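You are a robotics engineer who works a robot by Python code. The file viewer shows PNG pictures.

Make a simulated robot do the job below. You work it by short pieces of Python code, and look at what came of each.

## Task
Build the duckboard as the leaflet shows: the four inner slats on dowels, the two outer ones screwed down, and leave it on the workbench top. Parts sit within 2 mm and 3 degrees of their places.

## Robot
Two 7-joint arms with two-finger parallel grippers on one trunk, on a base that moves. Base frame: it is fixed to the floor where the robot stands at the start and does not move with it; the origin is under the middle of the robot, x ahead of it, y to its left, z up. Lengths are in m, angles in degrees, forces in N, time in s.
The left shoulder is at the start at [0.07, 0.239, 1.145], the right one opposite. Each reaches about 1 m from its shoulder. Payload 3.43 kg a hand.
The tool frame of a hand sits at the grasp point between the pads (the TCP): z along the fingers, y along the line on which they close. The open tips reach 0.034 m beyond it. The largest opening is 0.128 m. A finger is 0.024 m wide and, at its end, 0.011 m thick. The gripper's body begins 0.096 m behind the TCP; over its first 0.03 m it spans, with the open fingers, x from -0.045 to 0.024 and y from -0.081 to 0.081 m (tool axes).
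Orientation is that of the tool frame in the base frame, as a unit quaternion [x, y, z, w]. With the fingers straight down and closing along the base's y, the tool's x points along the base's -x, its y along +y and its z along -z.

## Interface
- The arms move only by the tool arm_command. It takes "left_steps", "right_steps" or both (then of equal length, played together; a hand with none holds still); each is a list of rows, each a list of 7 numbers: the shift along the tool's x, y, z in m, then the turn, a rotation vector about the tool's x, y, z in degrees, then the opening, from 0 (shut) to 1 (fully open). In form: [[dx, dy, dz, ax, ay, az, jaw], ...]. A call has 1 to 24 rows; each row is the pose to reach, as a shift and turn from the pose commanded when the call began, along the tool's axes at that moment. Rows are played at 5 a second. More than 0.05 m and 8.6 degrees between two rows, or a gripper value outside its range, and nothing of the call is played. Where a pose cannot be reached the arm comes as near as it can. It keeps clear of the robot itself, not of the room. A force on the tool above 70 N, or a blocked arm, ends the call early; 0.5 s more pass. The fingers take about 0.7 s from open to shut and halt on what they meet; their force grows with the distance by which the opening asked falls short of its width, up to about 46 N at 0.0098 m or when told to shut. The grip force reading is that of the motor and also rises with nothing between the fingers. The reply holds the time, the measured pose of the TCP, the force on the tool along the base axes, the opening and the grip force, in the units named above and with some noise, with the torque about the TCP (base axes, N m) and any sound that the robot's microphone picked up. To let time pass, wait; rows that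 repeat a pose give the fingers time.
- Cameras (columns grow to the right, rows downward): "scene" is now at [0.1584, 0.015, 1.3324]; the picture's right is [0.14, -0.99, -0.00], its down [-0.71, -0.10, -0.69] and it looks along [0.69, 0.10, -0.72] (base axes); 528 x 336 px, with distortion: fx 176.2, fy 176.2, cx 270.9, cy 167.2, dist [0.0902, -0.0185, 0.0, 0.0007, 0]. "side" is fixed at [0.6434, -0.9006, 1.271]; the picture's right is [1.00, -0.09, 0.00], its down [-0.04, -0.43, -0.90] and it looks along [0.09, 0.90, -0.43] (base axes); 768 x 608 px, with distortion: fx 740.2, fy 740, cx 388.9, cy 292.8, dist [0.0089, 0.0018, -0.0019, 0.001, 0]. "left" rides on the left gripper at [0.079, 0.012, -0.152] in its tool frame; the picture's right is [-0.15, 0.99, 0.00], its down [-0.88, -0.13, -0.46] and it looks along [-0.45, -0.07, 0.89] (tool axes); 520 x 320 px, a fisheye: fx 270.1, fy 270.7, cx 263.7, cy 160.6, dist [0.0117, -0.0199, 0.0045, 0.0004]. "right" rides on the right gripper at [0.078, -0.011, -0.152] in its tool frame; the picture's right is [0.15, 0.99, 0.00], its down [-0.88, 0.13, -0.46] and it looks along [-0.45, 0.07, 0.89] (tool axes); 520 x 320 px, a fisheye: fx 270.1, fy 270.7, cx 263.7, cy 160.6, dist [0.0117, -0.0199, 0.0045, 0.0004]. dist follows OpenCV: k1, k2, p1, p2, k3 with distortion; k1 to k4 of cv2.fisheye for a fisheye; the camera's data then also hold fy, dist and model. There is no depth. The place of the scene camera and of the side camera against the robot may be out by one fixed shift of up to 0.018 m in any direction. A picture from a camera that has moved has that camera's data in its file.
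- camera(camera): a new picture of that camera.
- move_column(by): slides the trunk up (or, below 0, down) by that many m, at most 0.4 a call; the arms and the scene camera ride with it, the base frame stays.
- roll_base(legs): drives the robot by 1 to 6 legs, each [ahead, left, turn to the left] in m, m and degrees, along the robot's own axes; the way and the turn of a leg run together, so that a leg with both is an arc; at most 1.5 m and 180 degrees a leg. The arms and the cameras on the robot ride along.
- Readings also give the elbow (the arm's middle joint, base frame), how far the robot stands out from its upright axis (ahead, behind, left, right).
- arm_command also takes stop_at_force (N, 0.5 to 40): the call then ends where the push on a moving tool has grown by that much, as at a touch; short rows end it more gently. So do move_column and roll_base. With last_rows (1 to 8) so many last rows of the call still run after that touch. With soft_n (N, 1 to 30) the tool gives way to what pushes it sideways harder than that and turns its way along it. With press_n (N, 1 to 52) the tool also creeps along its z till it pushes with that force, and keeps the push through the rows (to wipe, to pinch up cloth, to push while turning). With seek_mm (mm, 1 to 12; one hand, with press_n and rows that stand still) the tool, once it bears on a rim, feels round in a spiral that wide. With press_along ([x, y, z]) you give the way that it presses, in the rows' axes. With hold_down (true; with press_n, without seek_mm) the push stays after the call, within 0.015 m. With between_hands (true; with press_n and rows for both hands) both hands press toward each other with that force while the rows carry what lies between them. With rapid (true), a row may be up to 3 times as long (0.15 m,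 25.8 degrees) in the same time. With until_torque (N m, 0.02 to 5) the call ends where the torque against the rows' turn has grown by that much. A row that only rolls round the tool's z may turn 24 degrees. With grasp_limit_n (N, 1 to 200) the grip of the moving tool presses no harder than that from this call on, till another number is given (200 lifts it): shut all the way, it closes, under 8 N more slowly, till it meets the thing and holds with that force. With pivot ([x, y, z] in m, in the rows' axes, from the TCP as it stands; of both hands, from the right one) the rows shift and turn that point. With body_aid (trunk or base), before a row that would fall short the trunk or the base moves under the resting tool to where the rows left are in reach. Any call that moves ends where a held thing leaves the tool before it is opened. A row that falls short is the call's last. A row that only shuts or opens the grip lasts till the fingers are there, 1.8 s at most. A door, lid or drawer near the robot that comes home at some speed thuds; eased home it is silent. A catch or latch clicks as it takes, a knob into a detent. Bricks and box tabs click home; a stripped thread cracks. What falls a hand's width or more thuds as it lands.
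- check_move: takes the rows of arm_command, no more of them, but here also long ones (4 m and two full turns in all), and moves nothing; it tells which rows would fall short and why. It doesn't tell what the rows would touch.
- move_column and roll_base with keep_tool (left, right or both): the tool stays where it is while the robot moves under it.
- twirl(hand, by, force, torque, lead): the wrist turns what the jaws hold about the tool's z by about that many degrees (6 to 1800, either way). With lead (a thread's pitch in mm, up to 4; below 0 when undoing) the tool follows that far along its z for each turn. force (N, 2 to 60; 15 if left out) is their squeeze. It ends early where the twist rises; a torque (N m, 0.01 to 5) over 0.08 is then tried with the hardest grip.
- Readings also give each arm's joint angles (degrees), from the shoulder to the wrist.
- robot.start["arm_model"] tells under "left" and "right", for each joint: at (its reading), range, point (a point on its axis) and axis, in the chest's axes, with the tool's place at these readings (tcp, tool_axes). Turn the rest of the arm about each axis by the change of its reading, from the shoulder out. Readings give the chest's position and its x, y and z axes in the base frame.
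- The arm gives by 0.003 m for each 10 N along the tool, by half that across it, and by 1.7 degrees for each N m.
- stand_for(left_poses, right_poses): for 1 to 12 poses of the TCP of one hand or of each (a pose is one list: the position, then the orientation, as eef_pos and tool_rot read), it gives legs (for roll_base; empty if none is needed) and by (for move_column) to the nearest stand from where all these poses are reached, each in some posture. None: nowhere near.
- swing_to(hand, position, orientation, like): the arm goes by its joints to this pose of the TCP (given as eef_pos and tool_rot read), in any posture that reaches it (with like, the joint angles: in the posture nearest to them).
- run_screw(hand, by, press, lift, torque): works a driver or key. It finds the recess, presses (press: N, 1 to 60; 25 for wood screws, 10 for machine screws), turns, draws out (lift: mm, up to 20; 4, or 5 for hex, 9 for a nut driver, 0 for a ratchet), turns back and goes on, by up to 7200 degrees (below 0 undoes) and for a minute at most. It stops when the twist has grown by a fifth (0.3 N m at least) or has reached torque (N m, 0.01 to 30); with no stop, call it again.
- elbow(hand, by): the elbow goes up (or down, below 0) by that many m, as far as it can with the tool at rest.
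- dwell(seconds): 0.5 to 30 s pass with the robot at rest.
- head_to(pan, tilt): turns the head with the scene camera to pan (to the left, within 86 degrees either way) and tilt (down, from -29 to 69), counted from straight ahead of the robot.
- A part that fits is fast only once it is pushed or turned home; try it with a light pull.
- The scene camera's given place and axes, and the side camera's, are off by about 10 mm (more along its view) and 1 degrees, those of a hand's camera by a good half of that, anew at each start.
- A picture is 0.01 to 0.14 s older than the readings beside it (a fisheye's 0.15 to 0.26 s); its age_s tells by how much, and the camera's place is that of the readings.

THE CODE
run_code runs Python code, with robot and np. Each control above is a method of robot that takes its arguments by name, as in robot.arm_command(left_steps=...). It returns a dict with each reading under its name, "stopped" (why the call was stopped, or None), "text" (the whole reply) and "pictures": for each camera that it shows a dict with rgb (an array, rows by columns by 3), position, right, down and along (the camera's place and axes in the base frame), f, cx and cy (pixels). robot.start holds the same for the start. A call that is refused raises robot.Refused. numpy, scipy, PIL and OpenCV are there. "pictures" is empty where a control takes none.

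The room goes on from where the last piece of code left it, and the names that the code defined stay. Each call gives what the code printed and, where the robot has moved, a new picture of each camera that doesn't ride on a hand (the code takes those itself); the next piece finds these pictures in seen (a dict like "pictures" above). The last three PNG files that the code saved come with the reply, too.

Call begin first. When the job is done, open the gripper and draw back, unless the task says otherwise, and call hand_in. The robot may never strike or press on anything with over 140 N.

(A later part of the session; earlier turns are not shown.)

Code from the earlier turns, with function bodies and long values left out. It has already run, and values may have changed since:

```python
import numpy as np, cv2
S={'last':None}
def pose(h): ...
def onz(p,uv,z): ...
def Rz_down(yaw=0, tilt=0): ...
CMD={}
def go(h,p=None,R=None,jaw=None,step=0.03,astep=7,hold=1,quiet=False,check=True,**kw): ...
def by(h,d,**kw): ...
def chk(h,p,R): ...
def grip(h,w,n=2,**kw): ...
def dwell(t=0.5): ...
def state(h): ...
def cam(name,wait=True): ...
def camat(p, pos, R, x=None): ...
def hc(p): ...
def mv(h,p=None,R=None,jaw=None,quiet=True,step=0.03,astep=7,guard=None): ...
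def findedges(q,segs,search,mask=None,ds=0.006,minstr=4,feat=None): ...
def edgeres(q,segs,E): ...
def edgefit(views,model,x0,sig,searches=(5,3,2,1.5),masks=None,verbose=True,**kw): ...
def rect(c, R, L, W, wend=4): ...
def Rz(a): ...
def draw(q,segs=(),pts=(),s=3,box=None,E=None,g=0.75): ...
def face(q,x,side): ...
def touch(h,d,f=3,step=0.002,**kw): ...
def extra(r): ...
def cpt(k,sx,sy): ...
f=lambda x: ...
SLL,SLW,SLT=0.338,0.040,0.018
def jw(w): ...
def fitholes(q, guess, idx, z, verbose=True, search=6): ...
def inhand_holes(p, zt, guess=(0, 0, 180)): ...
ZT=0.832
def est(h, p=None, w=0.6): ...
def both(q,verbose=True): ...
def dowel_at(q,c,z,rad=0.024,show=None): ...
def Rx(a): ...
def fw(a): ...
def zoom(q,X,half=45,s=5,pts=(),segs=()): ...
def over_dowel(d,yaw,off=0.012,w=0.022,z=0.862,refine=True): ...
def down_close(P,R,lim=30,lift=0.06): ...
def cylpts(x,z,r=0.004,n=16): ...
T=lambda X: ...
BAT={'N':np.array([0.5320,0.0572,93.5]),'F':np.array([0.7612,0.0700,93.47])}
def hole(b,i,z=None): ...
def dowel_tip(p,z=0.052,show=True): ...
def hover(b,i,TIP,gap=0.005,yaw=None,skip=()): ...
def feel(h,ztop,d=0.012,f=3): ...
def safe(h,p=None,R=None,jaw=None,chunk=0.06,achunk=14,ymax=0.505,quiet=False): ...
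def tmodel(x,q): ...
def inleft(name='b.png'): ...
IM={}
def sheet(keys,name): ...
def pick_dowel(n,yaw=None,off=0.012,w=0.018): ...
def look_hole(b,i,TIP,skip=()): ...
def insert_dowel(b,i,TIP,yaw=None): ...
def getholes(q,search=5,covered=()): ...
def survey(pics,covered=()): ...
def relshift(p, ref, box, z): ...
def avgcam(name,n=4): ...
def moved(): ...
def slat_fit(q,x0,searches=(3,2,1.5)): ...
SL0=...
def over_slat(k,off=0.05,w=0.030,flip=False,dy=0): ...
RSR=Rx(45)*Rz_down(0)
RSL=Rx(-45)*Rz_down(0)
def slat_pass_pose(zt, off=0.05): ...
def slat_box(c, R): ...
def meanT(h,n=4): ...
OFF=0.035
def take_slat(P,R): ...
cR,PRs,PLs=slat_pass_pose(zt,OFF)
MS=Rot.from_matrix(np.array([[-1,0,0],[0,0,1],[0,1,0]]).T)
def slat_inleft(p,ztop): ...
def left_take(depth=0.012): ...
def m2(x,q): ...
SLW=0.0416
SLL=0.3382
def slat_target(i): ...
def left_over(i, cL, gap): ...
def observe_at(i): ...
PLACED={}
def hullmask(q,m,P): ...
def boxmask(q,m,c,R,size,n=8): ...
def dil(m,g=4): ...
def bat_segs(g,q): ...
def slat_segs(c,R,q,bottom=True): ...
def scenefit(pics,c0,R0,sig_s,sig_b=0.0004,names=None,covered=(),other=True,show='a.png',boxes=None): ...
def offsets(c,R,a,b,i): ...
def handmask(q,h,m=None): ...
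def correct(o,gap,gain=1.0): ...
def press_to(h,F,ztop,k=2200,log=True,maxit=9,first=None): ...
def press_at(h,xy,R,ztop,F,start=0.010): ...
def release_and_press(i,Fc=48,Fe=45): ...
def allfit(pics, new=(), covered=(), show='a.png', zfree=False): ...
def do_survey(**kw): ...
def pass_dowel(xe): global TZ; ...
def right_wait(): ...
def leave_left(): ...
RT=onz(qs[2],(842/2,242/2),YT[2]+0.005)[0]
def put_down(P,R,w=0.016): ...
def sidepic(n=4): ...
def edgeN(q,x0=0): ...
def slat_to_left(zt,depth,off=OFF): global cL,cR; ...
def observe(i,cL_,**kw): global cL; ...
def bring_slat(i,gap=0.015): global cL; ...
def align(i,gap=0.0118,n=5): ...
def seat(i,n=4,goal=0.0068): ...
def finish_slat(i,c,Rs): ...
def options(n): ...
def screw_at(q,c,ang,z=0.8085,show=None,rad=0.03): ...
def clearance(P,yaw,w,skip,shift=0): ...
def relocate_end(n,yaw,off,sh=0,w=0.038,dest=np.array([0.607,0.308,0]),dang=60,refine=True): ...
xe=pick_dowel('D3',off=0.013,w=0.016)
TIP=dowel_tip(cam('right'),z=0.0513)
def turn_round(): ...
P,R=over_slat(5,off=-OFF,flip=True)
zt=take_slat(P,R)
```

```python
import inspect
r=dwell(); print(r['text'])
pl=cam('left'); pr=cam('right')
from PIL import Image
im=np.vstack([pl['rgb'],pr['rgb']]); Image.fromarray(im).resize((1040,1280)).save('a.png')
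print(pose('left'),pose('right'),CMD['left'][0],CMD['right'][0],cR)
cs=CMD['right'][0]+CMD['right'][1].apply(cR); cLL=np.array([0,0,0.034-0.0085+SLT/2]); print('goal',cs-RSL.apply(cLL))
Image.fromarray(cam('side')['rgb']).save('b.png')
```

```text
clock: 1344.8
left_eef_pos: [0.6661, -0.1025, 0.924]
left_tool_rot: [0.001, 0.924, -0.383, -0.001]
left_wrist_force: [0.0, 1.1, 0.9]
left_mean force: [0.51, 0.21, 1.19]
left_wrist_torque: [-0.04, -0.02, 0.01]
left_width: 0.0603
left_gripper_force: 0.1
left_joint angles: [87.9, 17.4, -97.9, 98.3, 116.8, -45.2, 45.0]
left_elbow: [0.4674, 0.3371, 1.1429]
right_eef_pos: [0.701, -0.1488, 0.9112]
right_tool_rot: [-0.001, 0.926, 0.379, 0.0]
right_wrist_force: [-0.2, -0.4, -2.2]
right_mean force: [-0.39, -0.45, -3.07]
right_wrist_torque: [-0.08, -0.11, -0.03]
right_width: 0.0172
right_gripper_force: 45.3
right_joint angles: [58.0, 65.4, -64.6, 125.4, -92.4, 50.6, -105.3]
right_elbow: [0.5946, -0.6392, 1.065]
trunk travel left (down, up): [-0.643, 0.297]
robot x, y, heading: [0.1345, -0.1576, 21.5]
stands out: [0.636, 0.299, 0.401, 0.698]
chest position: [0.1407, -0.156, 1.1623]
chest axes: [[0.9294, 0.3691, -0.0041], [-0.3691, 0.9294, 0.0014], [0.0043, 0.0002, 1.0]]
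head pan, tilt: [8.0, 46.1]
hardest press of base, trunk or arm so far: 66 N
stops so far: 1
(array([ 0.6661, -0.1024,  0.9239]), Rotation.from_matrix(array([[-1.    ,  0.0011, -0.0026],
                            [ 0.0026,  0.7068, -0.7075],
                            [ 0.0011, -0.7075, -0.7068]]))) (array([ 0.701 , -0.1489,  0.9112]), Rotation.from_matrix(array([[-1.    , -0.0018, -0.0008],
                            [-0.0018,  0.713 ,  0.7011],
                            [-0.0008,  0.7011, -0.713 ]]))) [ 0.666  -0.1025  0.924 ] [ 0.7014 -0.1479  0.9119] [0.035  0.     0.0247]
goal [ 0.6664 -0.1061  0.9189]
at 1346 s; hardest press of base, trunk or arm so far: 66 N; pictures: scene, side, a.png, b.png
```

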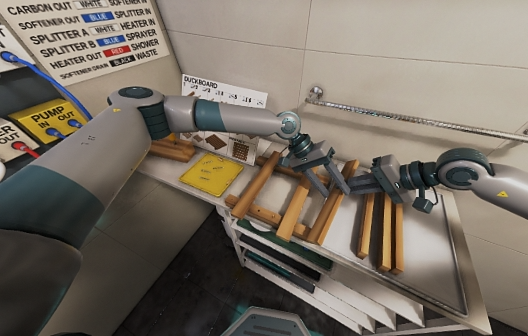

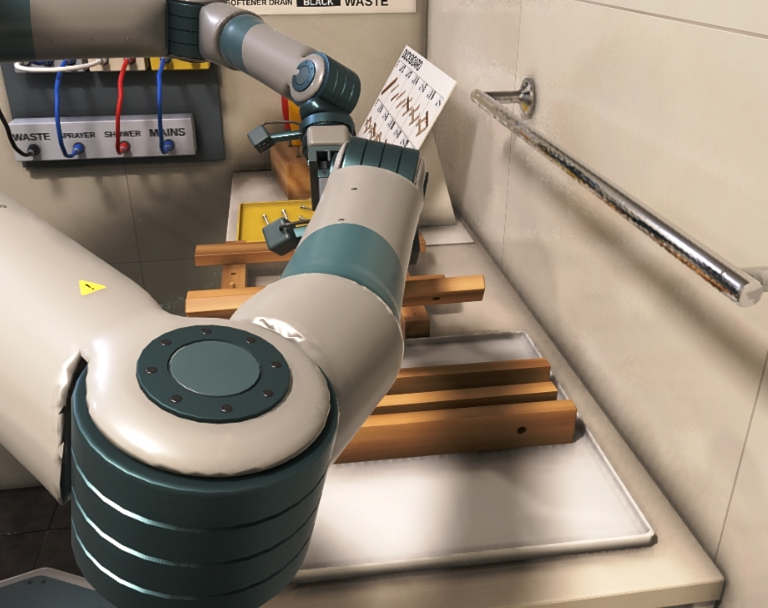

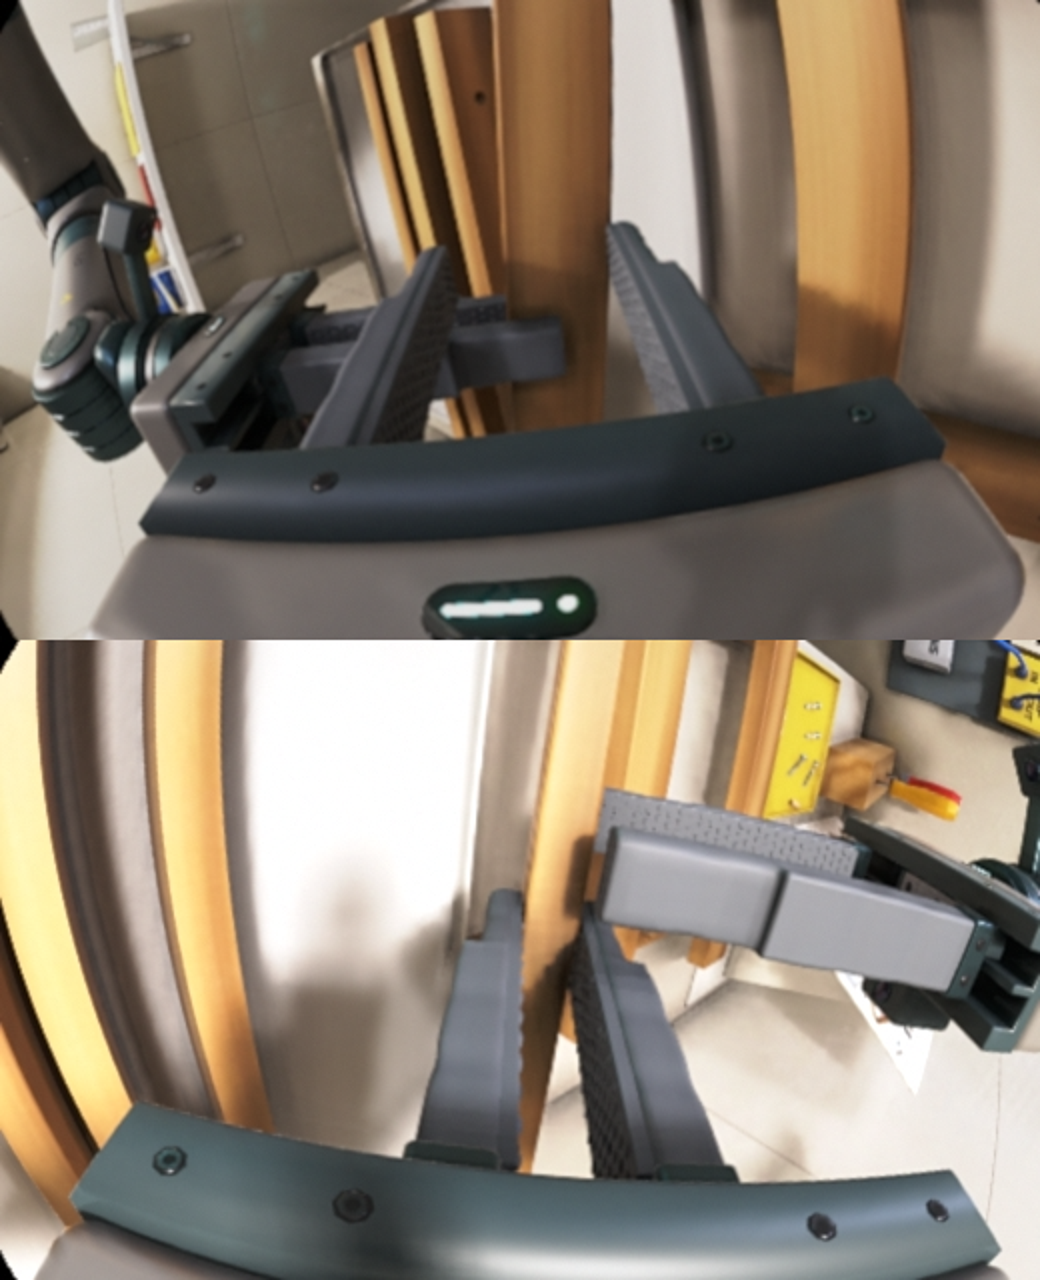

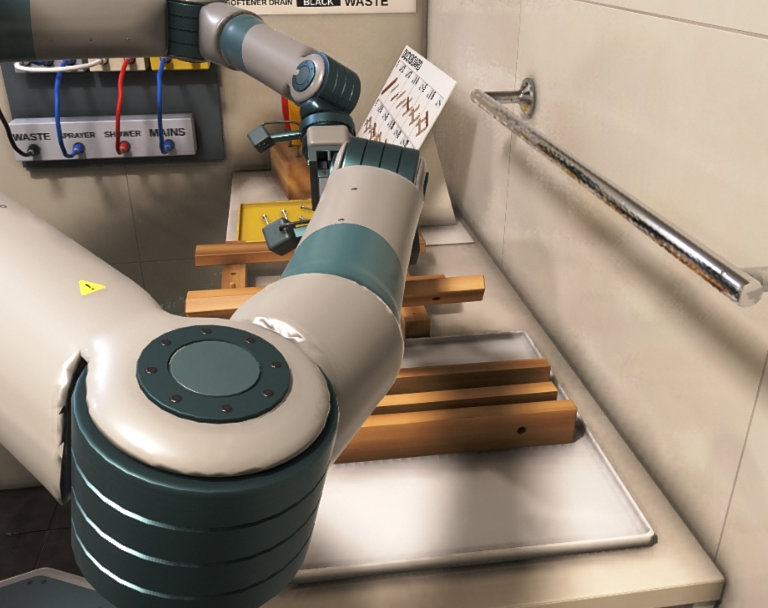

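```python
print(zt)
r=go('left',CMD['left'][0]-RSL.apply([0,0,0.006]),RSL,step=0.003,check=False,quiet=True)
r=dwell(); print(r['left_mean force'],r['right_mean force'])
pl=cam('left'); pr=cam('right'); ql=hc(pl); qr=hc(pr)
Rs=qr['R']*MS; cs=qr['P']+qr['R'].apply(cR)
IM['a']=draw(ql,slat_box(cs,Rs),s=2,box=(100,0,420,240))
IM['b']=draw(qr,slat_box(cs,Rs),s=2,box=(100,0,420,300)); sheet(['a','b'],'b.png')
```

```text
0.0038712371246808486
[0.4, -0.16, 0.29] [0.01, 0.25, -1.76]
at 1349 s; hardest press of base, trunk or arm so far: 66 N; pictures: scene, side, b.png
```

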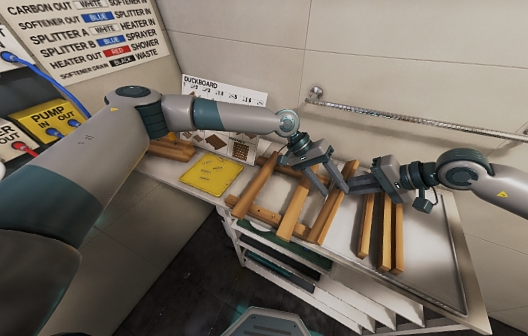

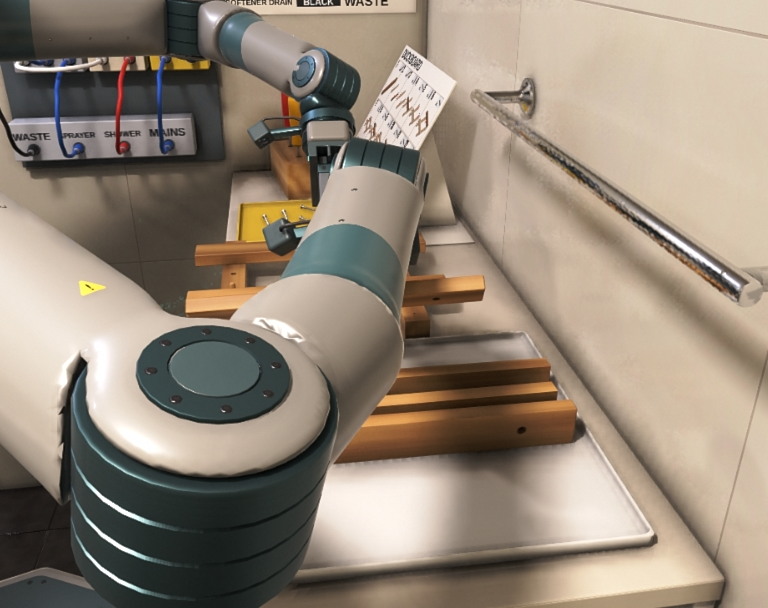

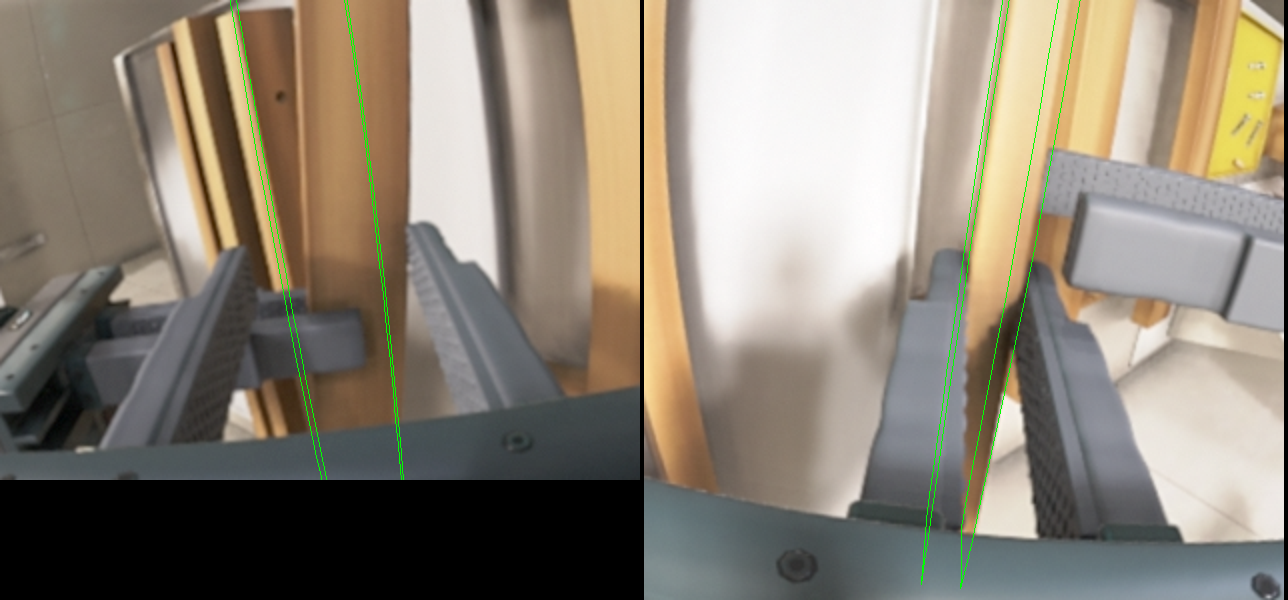

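```python
pl=avgcam('left',3); ql=hc(pl); qr=hc(cam('right'))
Rs=qr['R']*MS; cs=qr['P']+qr['R'].apply(cR)
cl=ql['R'].inv().apply(cs-ql['P']); print('model centre in left',cl, (ql['R'].inv()*Rs).as_euler('xyz',degrees=True))
ztop=cl[2]-SLT/2
q=camat(pl,np.zeros(3),Rz_down(0))
for u,v in [(100+297/2,0),(100+300/2,100),(100+303/2,150),(100+409/2,0),(100+409/2,100),(100+406/2,180)]:
    print((u,v),onz(q,u,v,-ztop) if True else 0)
```

```text
model centre in left [-0.0014 -0.0004  0.049 ] [ 179.4608    0.2056 -179.9707]
Traceback (most recent call last):
  File "code100", line 7, in <module>
    print((u,v),onz(q,u,v,-ztop) if True else 0)
                ~~~^^^^^^^^^^^^^
TypeError: onz() takes 3 positional arguments but 4 were given
at 1350 s; hardest press of base, trunk or arm so far: 66 N; pictures: scene, side
```

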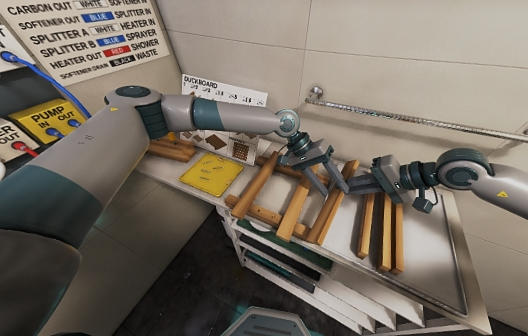

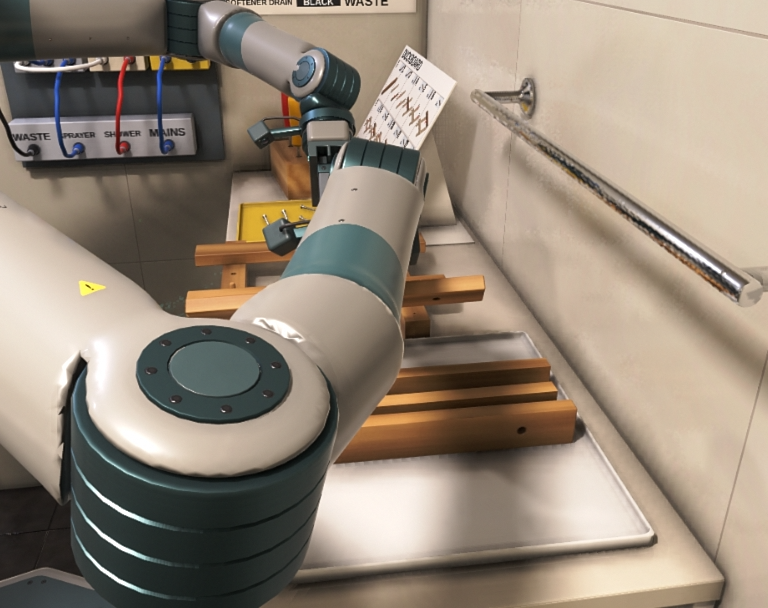

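```python
for uv in [(100+297/2,0),(100+300/2,100),(100+303/2,150),(100+409/2,0),(100+409/2,100),(100+406/2,180)]:
    print(uv,onz(q,uv,-ztop))
model=lambda x,q: rect(np.array([0,x[0],-ztop]),Rz(x[1]),SLL,x[2])[0::2]
best=None
for y0,a0 in [(0.011,-8),(0.011,8)]:
    x,sd_,Es=edgefit([q],model,[y0,a0,SLW],[.003,2,.002],searches=(6,3,2,1.5),verbose=True); print(x)
    IM[str(a0)]=draw(q,model(x,q),s=2,box=(100,0,420,240))
sheet(['-8','8'],'b.png')
```

```text
(248.5, 0) [[-0.0995  0.0028 -0.04  ]]
(250.0, 100) [[-0.0243 -0.0079 -0.04  ]]
(251.5, 150) [[ 0.0178 -0.0136 -0.04  ]]
(304.5, 0) [[-0.0945  0.0425 -0.04  ]]
(304.5, 100) [[-0.0185  0.0338 -0.04  ]]
(303.0, 180) [[ 0.0531  0.0266 -0.04  ]]
edgefit n 47 med px 0.11
[ 0.0107 -6.557   0.0418]
edgefit n 15 med px 0.36
[0.01   5.5156 0.0437]
at 1350 s; hardest press of base, trunk or arm so far: 66 N; pictures: b.png
```

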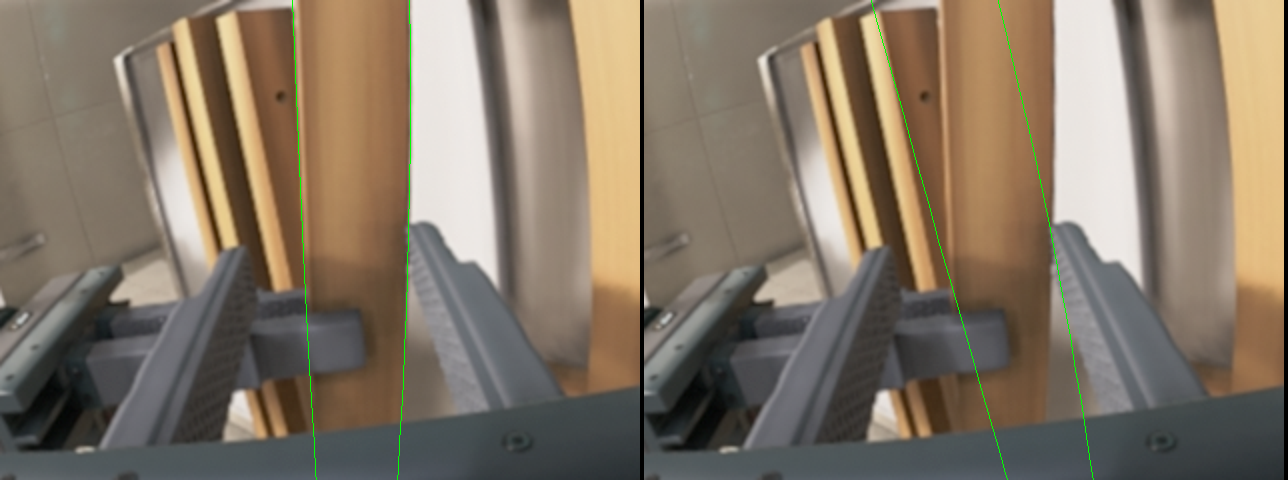

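```python
def left_take(depth=0.012,d0=None):
    # measure the slat from the stand-off pose, line up, go in, grip
    global RT
    pl=avgcam('left',2); ql=hc(pl); qr=hc(cam('right'))
    cs=qr['P']+qr['R'].apply(cR); cl=ql['R'].inv().apply(cs-ql['P']); ztop=cl[2]-SLT/2
    q=camat(pl,np.zeros(3),Rz_down(0))
    model=lambda x,q: rect(np.array([0,x[0],-ztop]),Rz(x[1]),SLL,x[2])[0::2]
    res=[]
    for y0,a0 in [(cl[1],0),(cl[1]+0.005,-3),(cl[1]+0.010,-6.5)]:
        try:
            x,sd_,Es=edgefit([q],model,[y0,a0,SLW],[.003,2,.001],searches=(5,3,2,1.5),verbose=False); res.append((sum(len(e) for e in Es) if isinstance(Es,list) else len(Es),x))
        except Exception as e: print('fit',e)
    print([(n,x.round(4)) for n,x in res])
    x=max(res,key=lambda t:t[0]-abs(t[1][2]-SLW)*1e4)[1] if d0 is None else d0
    IM['a']=draw(q,model(x,q),s=1.5,box=(100,0,420,240))
    P,R=CMD['left']; RT=R*Rz_down(0).inv()*Rz(x[1])*Rz_down(0)
    P1=P+R.apply([cl[0],x[0],0])
    go('left',P1,RT,step=0.004,astep=2,stop_at_force=3,check=False,quiet=True)
    r=go('left',P1+RT.apply([0,0,ztop-(0.034-depth)]),RT,step=0.005,stop_at_force=3,check=False,quiet=True)
    if r['stopped']: raise RuntimeError('met something')
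    x2=slat_inleft(cam('left'),0.034-depth)
    if abs(x2[0])>0.001: go('left',CMD['left'][0]+RT.apply([0,x2[0],0]),check=False,quiet=True)
    r=grip('left',0,n=4,grasp_limit_n=200); print('right',r['right_wrist_force'],r['right_wrist_torque'])
    assert 0.037<r['left_width']<0.042
    ql=hc(cam('left')); qr=hc(cam('right')); cL=ql['R'].inv().apply(qr['P']+qr['R'].apply(cR)-ql['P']); cL[1]=0; print('centre in left',cL)
    r=grip('right',0.034,n=3)
    r=go('right',CMD['right'][0]-RSR.apply([0,0,0.05]),step=0.008,stop_at_force=4,check=False); print(r['left_width'],dwell()['left_mean force'])
    return cL
cL=left_take(0.0085,d0=np.array([0.0107,-6.557,0.0418]))
pr=cam('right'); qr=hc(pr); ql=hc(cam('left'))
cs=ql['P']+ql['R'].apply(cL); Rs=ql['R']*Rz_down(0).inv()
IM['b']=draw(qr,slat_box(cs,Rs),s=3,box=(200,20,440,180)); IM['c']=draw(ql,slat_box(cs,Rs),s=1.5,box=(100,0,420,240)); sheet(['c','b'],'b.png')
```

```text
[(32, array([0.0025, 1.3802, 0.0402])), (26, array([ 0.0054, -2.7103,  0.0467])), (47, array([ 0.0106, -6.5736,  0.0418]))]
in left: y -0.20 mm yaw -0.28 width 41.89
left t=1354.7 pos [ 0.6678 -0.0995  0.9085] F [-1.3, -0.4, 0.4] T [-0.04, -0.03, 0.01] w 0.0413 g 46.0 stopped: None
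right [1.8, 0.1, -2.1] [-0.08, -0.05, -0.04]
centre in left [-0.0012  0.      0.0337]
right t=1356.7 pos [ 0.7023 -0.1477  0.9108] F [0.3, -0.6, 0.3] T [0.02, 0.02, -0.01] w 0.0345 g 0.0 stopped: None
right t=1359.2 pos [ 0.7011 -0.1831  0.9463] F [0.3, 0.6, -0.4] T [0.0, -0.01, -0.03] w 0.0345 g 0.0 stopped: None
0.0413 [0.29, -0.28, 0.04]
at 1361 s; hardest press of base, trunk or arm so far: 66 N; pictures: scene, side, b.png
```

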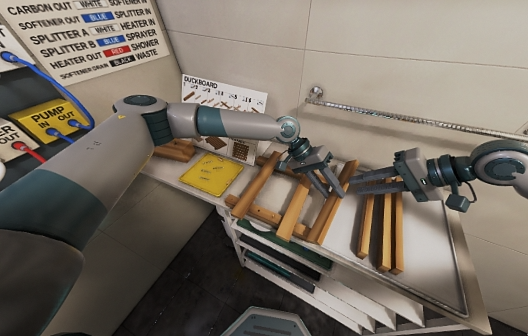

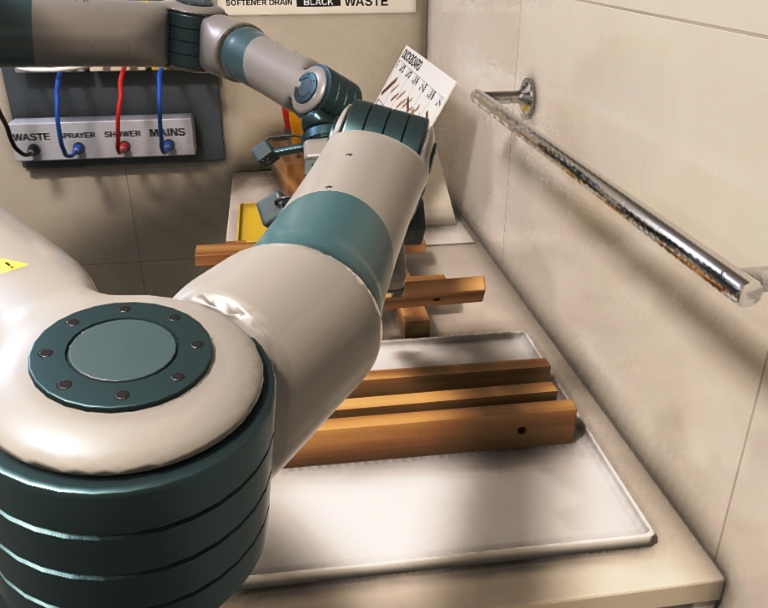

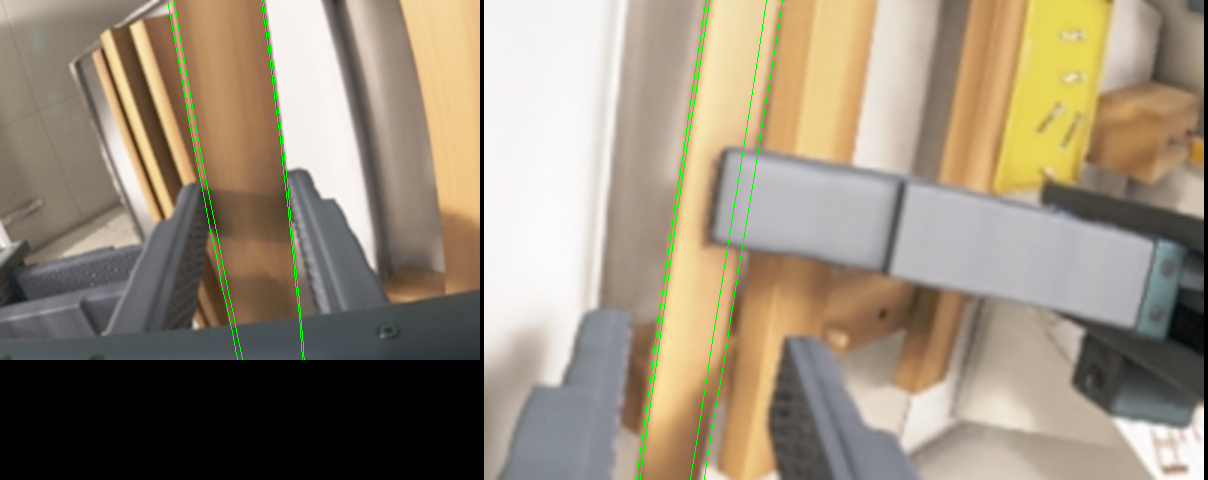

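```python
for sx in (-1,1):
  for sy in (-1,1):
    for sz in (-1,1): print((cs+Rs.apply([sx*SLL/2,sy*SLW/2,sz*SLT/2])).round(3))
r=dwell(1.0); print(r['left_mean force'],r['left_wrist_torque'])
r=go('left',CMD['left'][0]+[0,0,0.012],step=0.004,check=False,quiet=True,stop_at_force=4)
r=dwell(1.0); print(r['left_mean force'],r['left_wrist_torque'],r['left_width'])
```

```text
[ 0.499 -0.131  0.881]
[ 0.499 -0.119  0.893]
[ 0.503 -0.102  0.851]
[ 0.503 -0.089  0.864]
[ 0.835 -0.158  0.906]
[ 0.835 -0.145  0.919]
[ 0.84  -0.128  0.877]
[ 0.84  -0.116  0.89 ]
[0.0, -0.11, -0.06] [0.04, -0.01, 0.0]
[-0.12, 0.27, -1.69] [0.03, -0.03, 0.02] 0.0413
at 1364 s; hardest press of base, trunk or arm so far: 66 N; pictures: scene, side
```

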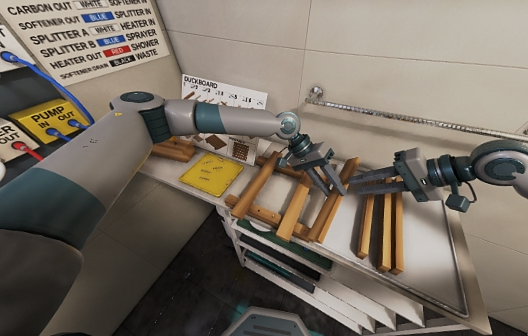

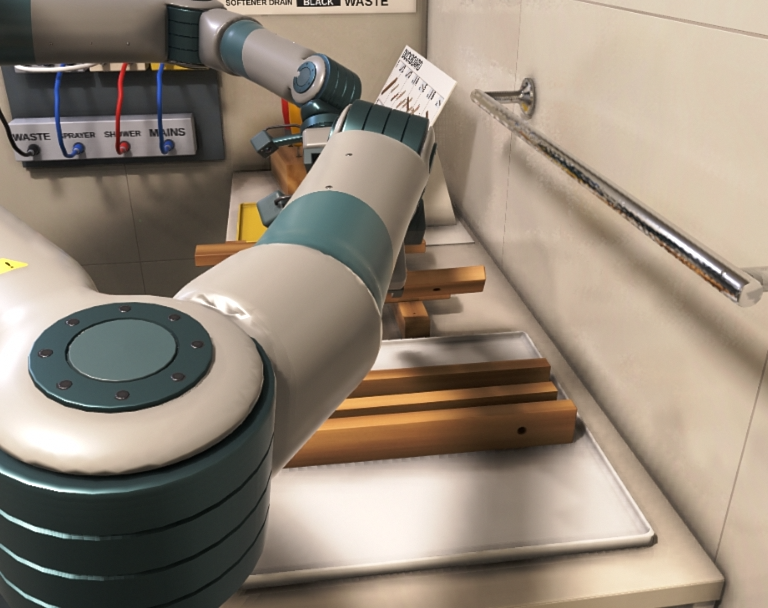

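```python
mv('left',CMD['left'][0]+[0,0,0.01],RSL,step=0.004,astep=2,guard=False)
bring_slat(2); o=align(2); print(o*1000)
```

```text
left elbow [0.4738, 0.2886, 1.2788] q [108.1, 10.4, -119.2, 103.1, 103.2, -61.6, 66.6] chest [0.1397, -0.1555, 1.1631] base [0.1345, -0.1576, 21.5]
fit: pts [(158, 45, 2), (39, 15, 1)] med 0.39 sd [0.39 0.23 0.34]
centre in left [-0.0004 -0.0002  0.0348]
batten hole minus slat hole, mm: near [  0.9   -0.12 -13.99] far [  0.63   1.26 -14.21] roll -0.09
correct [  0.76   0.57 -14.1 ] yaw 0.35 pitch -0.06
fit: pts [(156, 47, 2), (39, 14, 1)] med 0.42 sd [0.38 0.23 0.34]
centre in left [-0.0003 -0.0002  0.0353]
batten hole minus slat hole, mm: near [  0.12   0.19 -11.48] far [ -0.08  -0.58 -11.06] roll -0.09
[[  0.1202   0.1933 -11.4841]
 [ -0.082   -0.5794 -11.06  ]]
at 1384 s; hardest press of base, trunk or arm so far: 66 N; pictures: scene, side, a.png
```

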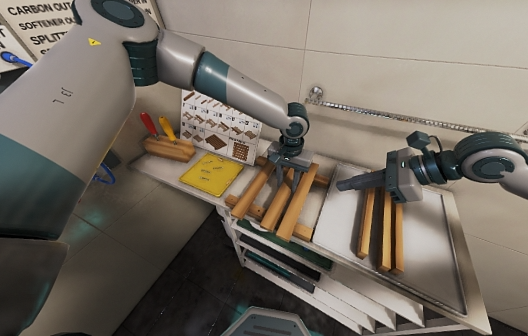

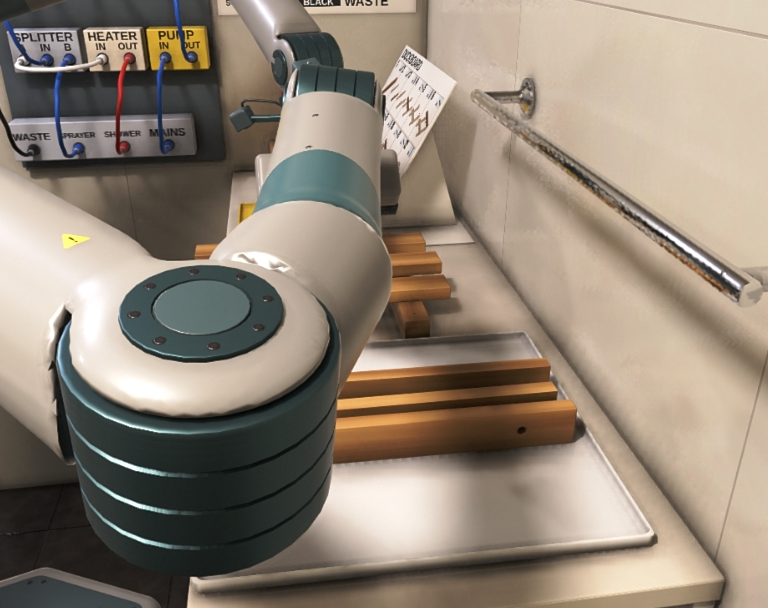

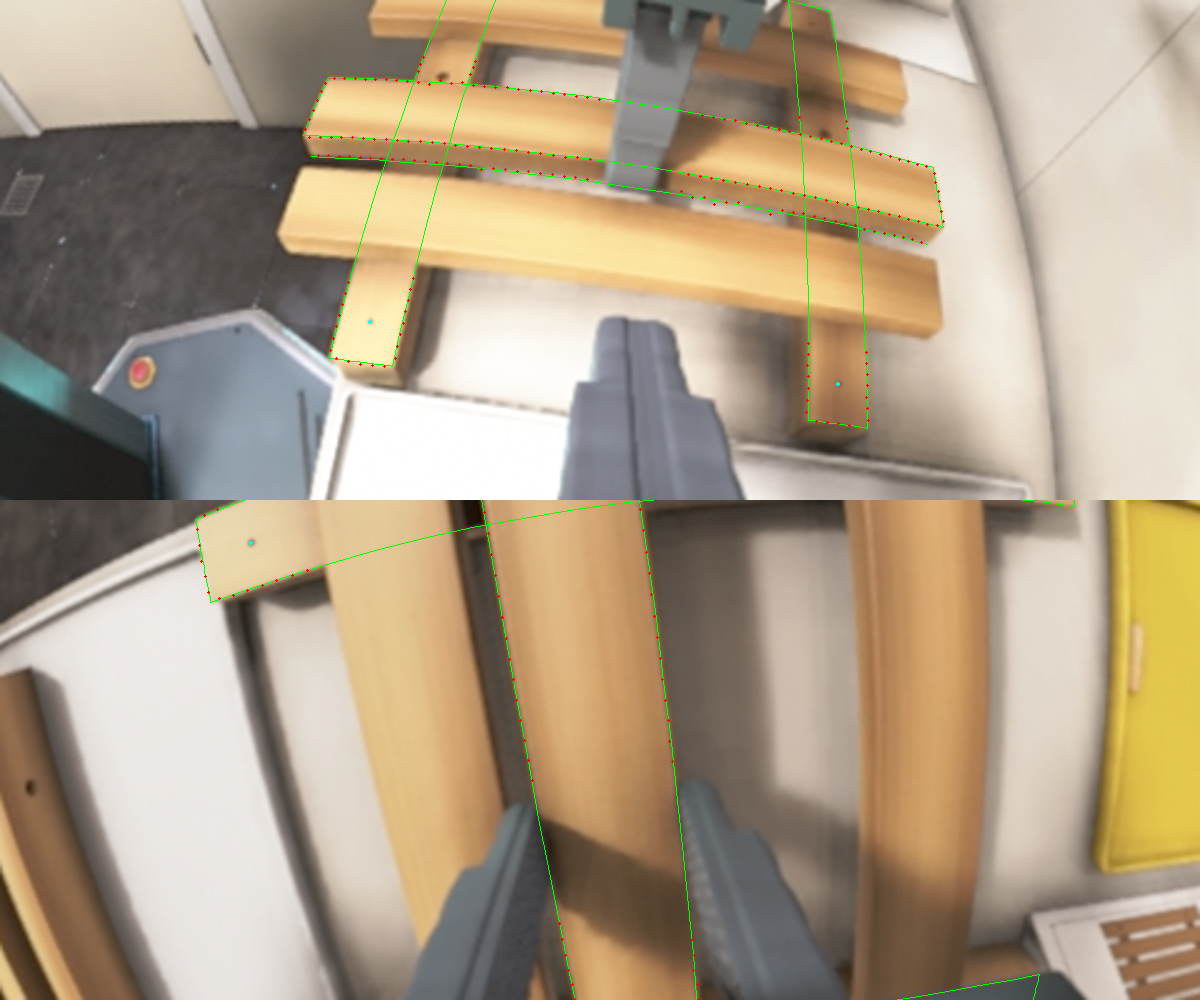

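```python
ok,c,Rs=seat(2); print(ok)
```

```text
>> stopped in row 8 (left hand): force
fit: pts [(154, 47, 4), (39, 14, 1)] med 0.44 sd [0.36 0.23 0.29]
centre in left [-0.0004 -0.0002  0.0354]
batten hole minus slat hole, mm: near [ 0.31 -0.5  -5.77] far [ 0.01 -0.61 -5.8 ] roll 0.10
True
at 1388 s; hardest press of base, trunk or arm so far: 66 N; pictures: scene, side, a.png
```

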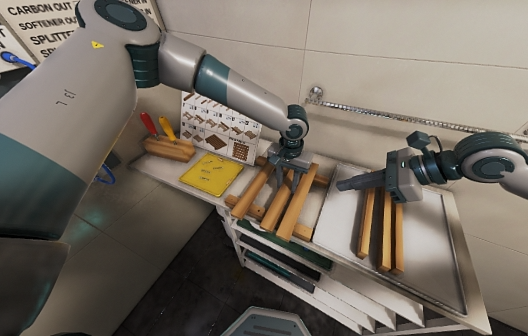

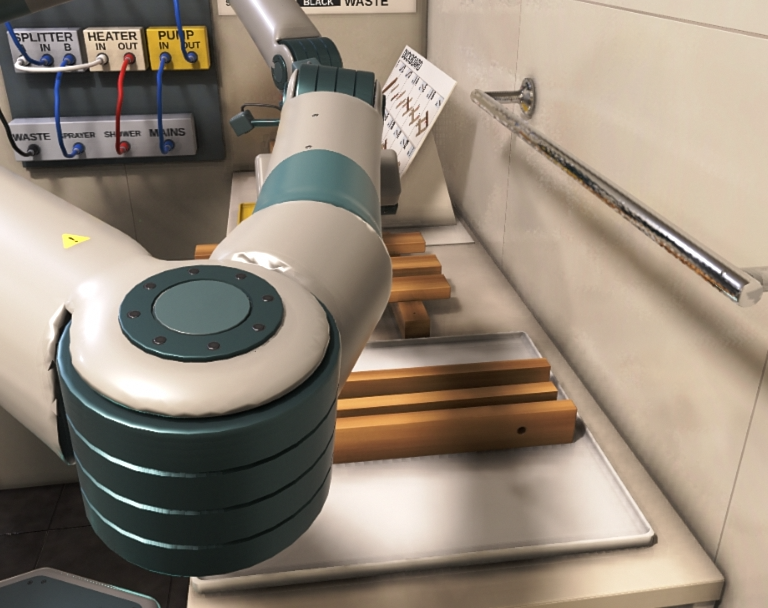

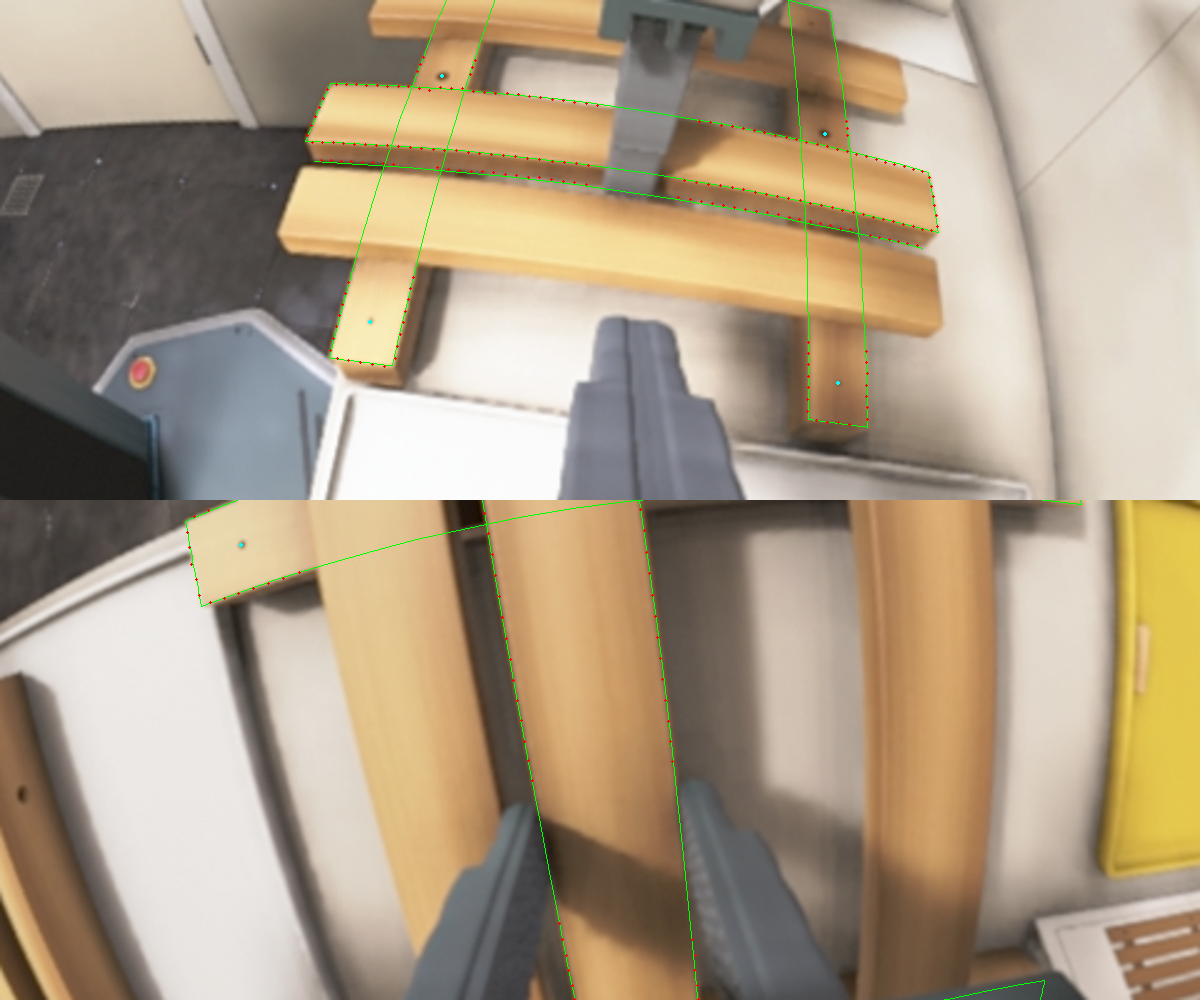

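```python
def release_and_press(i,Fc=48,Fe=45,w=0.045):
    print(dwell()['left_mean force'])
    r=grip('left',w,n=2,quiet=True); print(r['left_width'],r['left_wrist_force'])
    r=by('left',[0,0,0.022],check=False,quiet=True,step=0.004); print(r['left_width'],r['left_wrist_force'])
    c,yaw=slat_target(i); R=Rz_down(yaw); ztop=ZT+SLT
    grip('left',0,n=2,quiet=True)
    press_at('left',c,R,ztop,Fc)
    mv('right',observe_at(i)+[0,-0.06,0.01])
    for b in 'NF': print(b); press_at('left',hole(b,i),R,ztop,Fe,start=0.007)
    for b in 'NF':
        go('left',[*hole(b,i)[:2],ztop+0.034+0.005],check=False,quiet=True,step=0.02); feel('left',ztop); by('left',[0,0,0.005],check=False,quiet=True)
    by('left',[0,0,0.04],check=False,quiet=True)
finish_slat(2,c,Rs); print(BAT,PLACED)
```

```text
[0.58, 0.66, -1.11]
0.0455 [0.2, -0.1, 0.0]
0.0453 [-0.2, 0.1, 0.2]
  >> stopped in row 5 (left hand): force
felt 6.8 mm True
   stands 3.1 [-2.04  1.85 17.52]
   stands -0.5 [-4.51  4.04 33.51]
   stands -0.6 [-3.43  1.78 42.5 ]
   stands -0.6 [-1.4   1.63 46.61]
N
  >> stopped in row 5 (left hand): force
felt -0.4 mm True
   stands 0.0 [-1.27  3.6  23.05]
   stands -0.1 [-5.24  4.91 46.11]
F
  >> stopped in row 6 (left hand): force
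felt 0.3 mm True
   stands 0.1 [-0.79  1.33 20.74]
   stands 0.1 [ 0.04  2.7  39.02]
   stands 0.1 [-2.57  1.36 43.46]
  >> stopped in row 5 (left hand): force
felt 0.4 mm True
  >> stopped in row 6 (left hand): force
felt -0.4 mm True
holes [3, 5, 4] N [ 0.5288  0.0544 93.5581] F [ 0.7582  0.0685 93.5917] span 229.91 shear -0.25 dyaw 0.03 med 0.36
 slat 1 batten hole minus slat hole, mm: near [ 0.08 -0.15  0.  ] far [0.23 0.11 0.  ] roll 0.00
 slat 2 batten hole minus slat hole, mm: near [0.02 0.12 0.  ] far [0.14 0.11 0.  ] roll 0.00
 slat 4 batten hole minus slat hole, mm: near [-0.11  0.33  0.  ] far [-0.03  0.12  0.  ] roll 0.00
{'N': array([ 0.5288,  0.0544, 93.5581]), 'F': array([ 0.7582,  0.0685, 93.5917]), 'N2': array([ 0.532 ,  0.0578, 92.8057]), 'F2': array([ 0.7635,  0.0698, 93.4723])} {1: array([ 0.6484, -0.0188,  3.4487]), 4: array([0.6386, 0.1415, 3.5655]), 2: array([0.6451, 0.0346, 3.5142])}
at 1454 s; hardest press of base, trunk or arm so far: 66 N; pictures: scene, side, a.png
```

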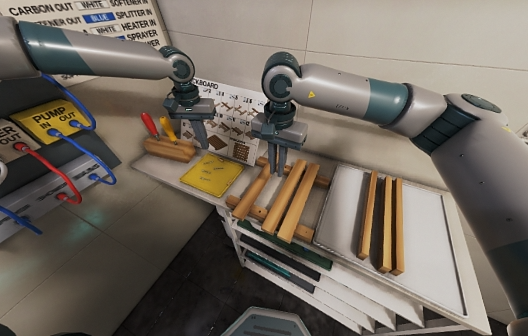

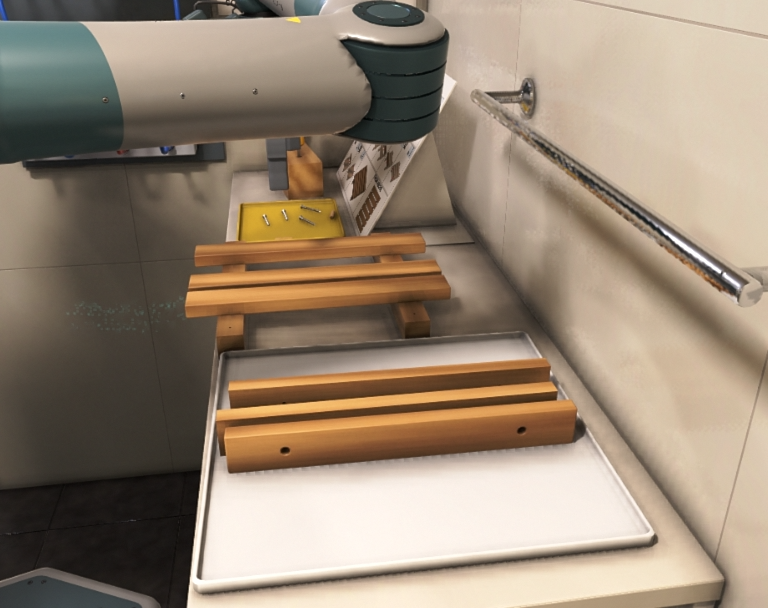

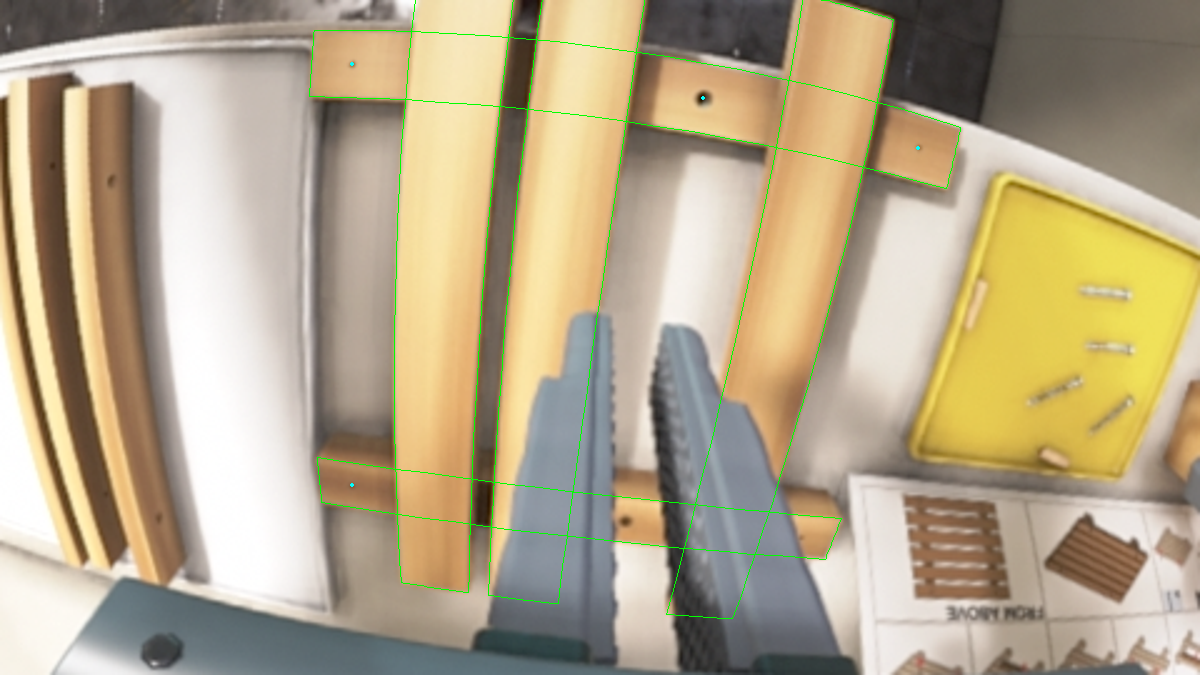

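```python
mv('right',[0.62,-0.05,1.0],Rz_down(0))
right_wait()
relocate_end('D6',-89,-0.011,-0.002)
```

```text
D6 [0.5909 0.2621 1.6021] [0.0303 0.0102]
clear (2.5, 51.0)
floor at 0.8397 False
left t=1473.1 pos [0.5876 0.2746 0.8397] F [-0.9, -0.7, 0.4] T [0.04, -0.01, -0.04] w 0.0291 g 13.1 stopped: None
left t=1474.1 pos [0.5864 0.2751 0.8583] F [0.8, 1.2, 0.5] T [0.0, 0.0, 0.03] w 0.0291 g 13.1 stopped: None
dest clear (22.9, 10.8)
  >> stopped in row 6 (left hand): force
down at 0.8397
now [ 0.6064  0.3095 60.6263] [0.0288 0.0085]
at 1482 s; hardest press of base, trunk or arm so far: 66 N; pictures: scene, side, c.png
```

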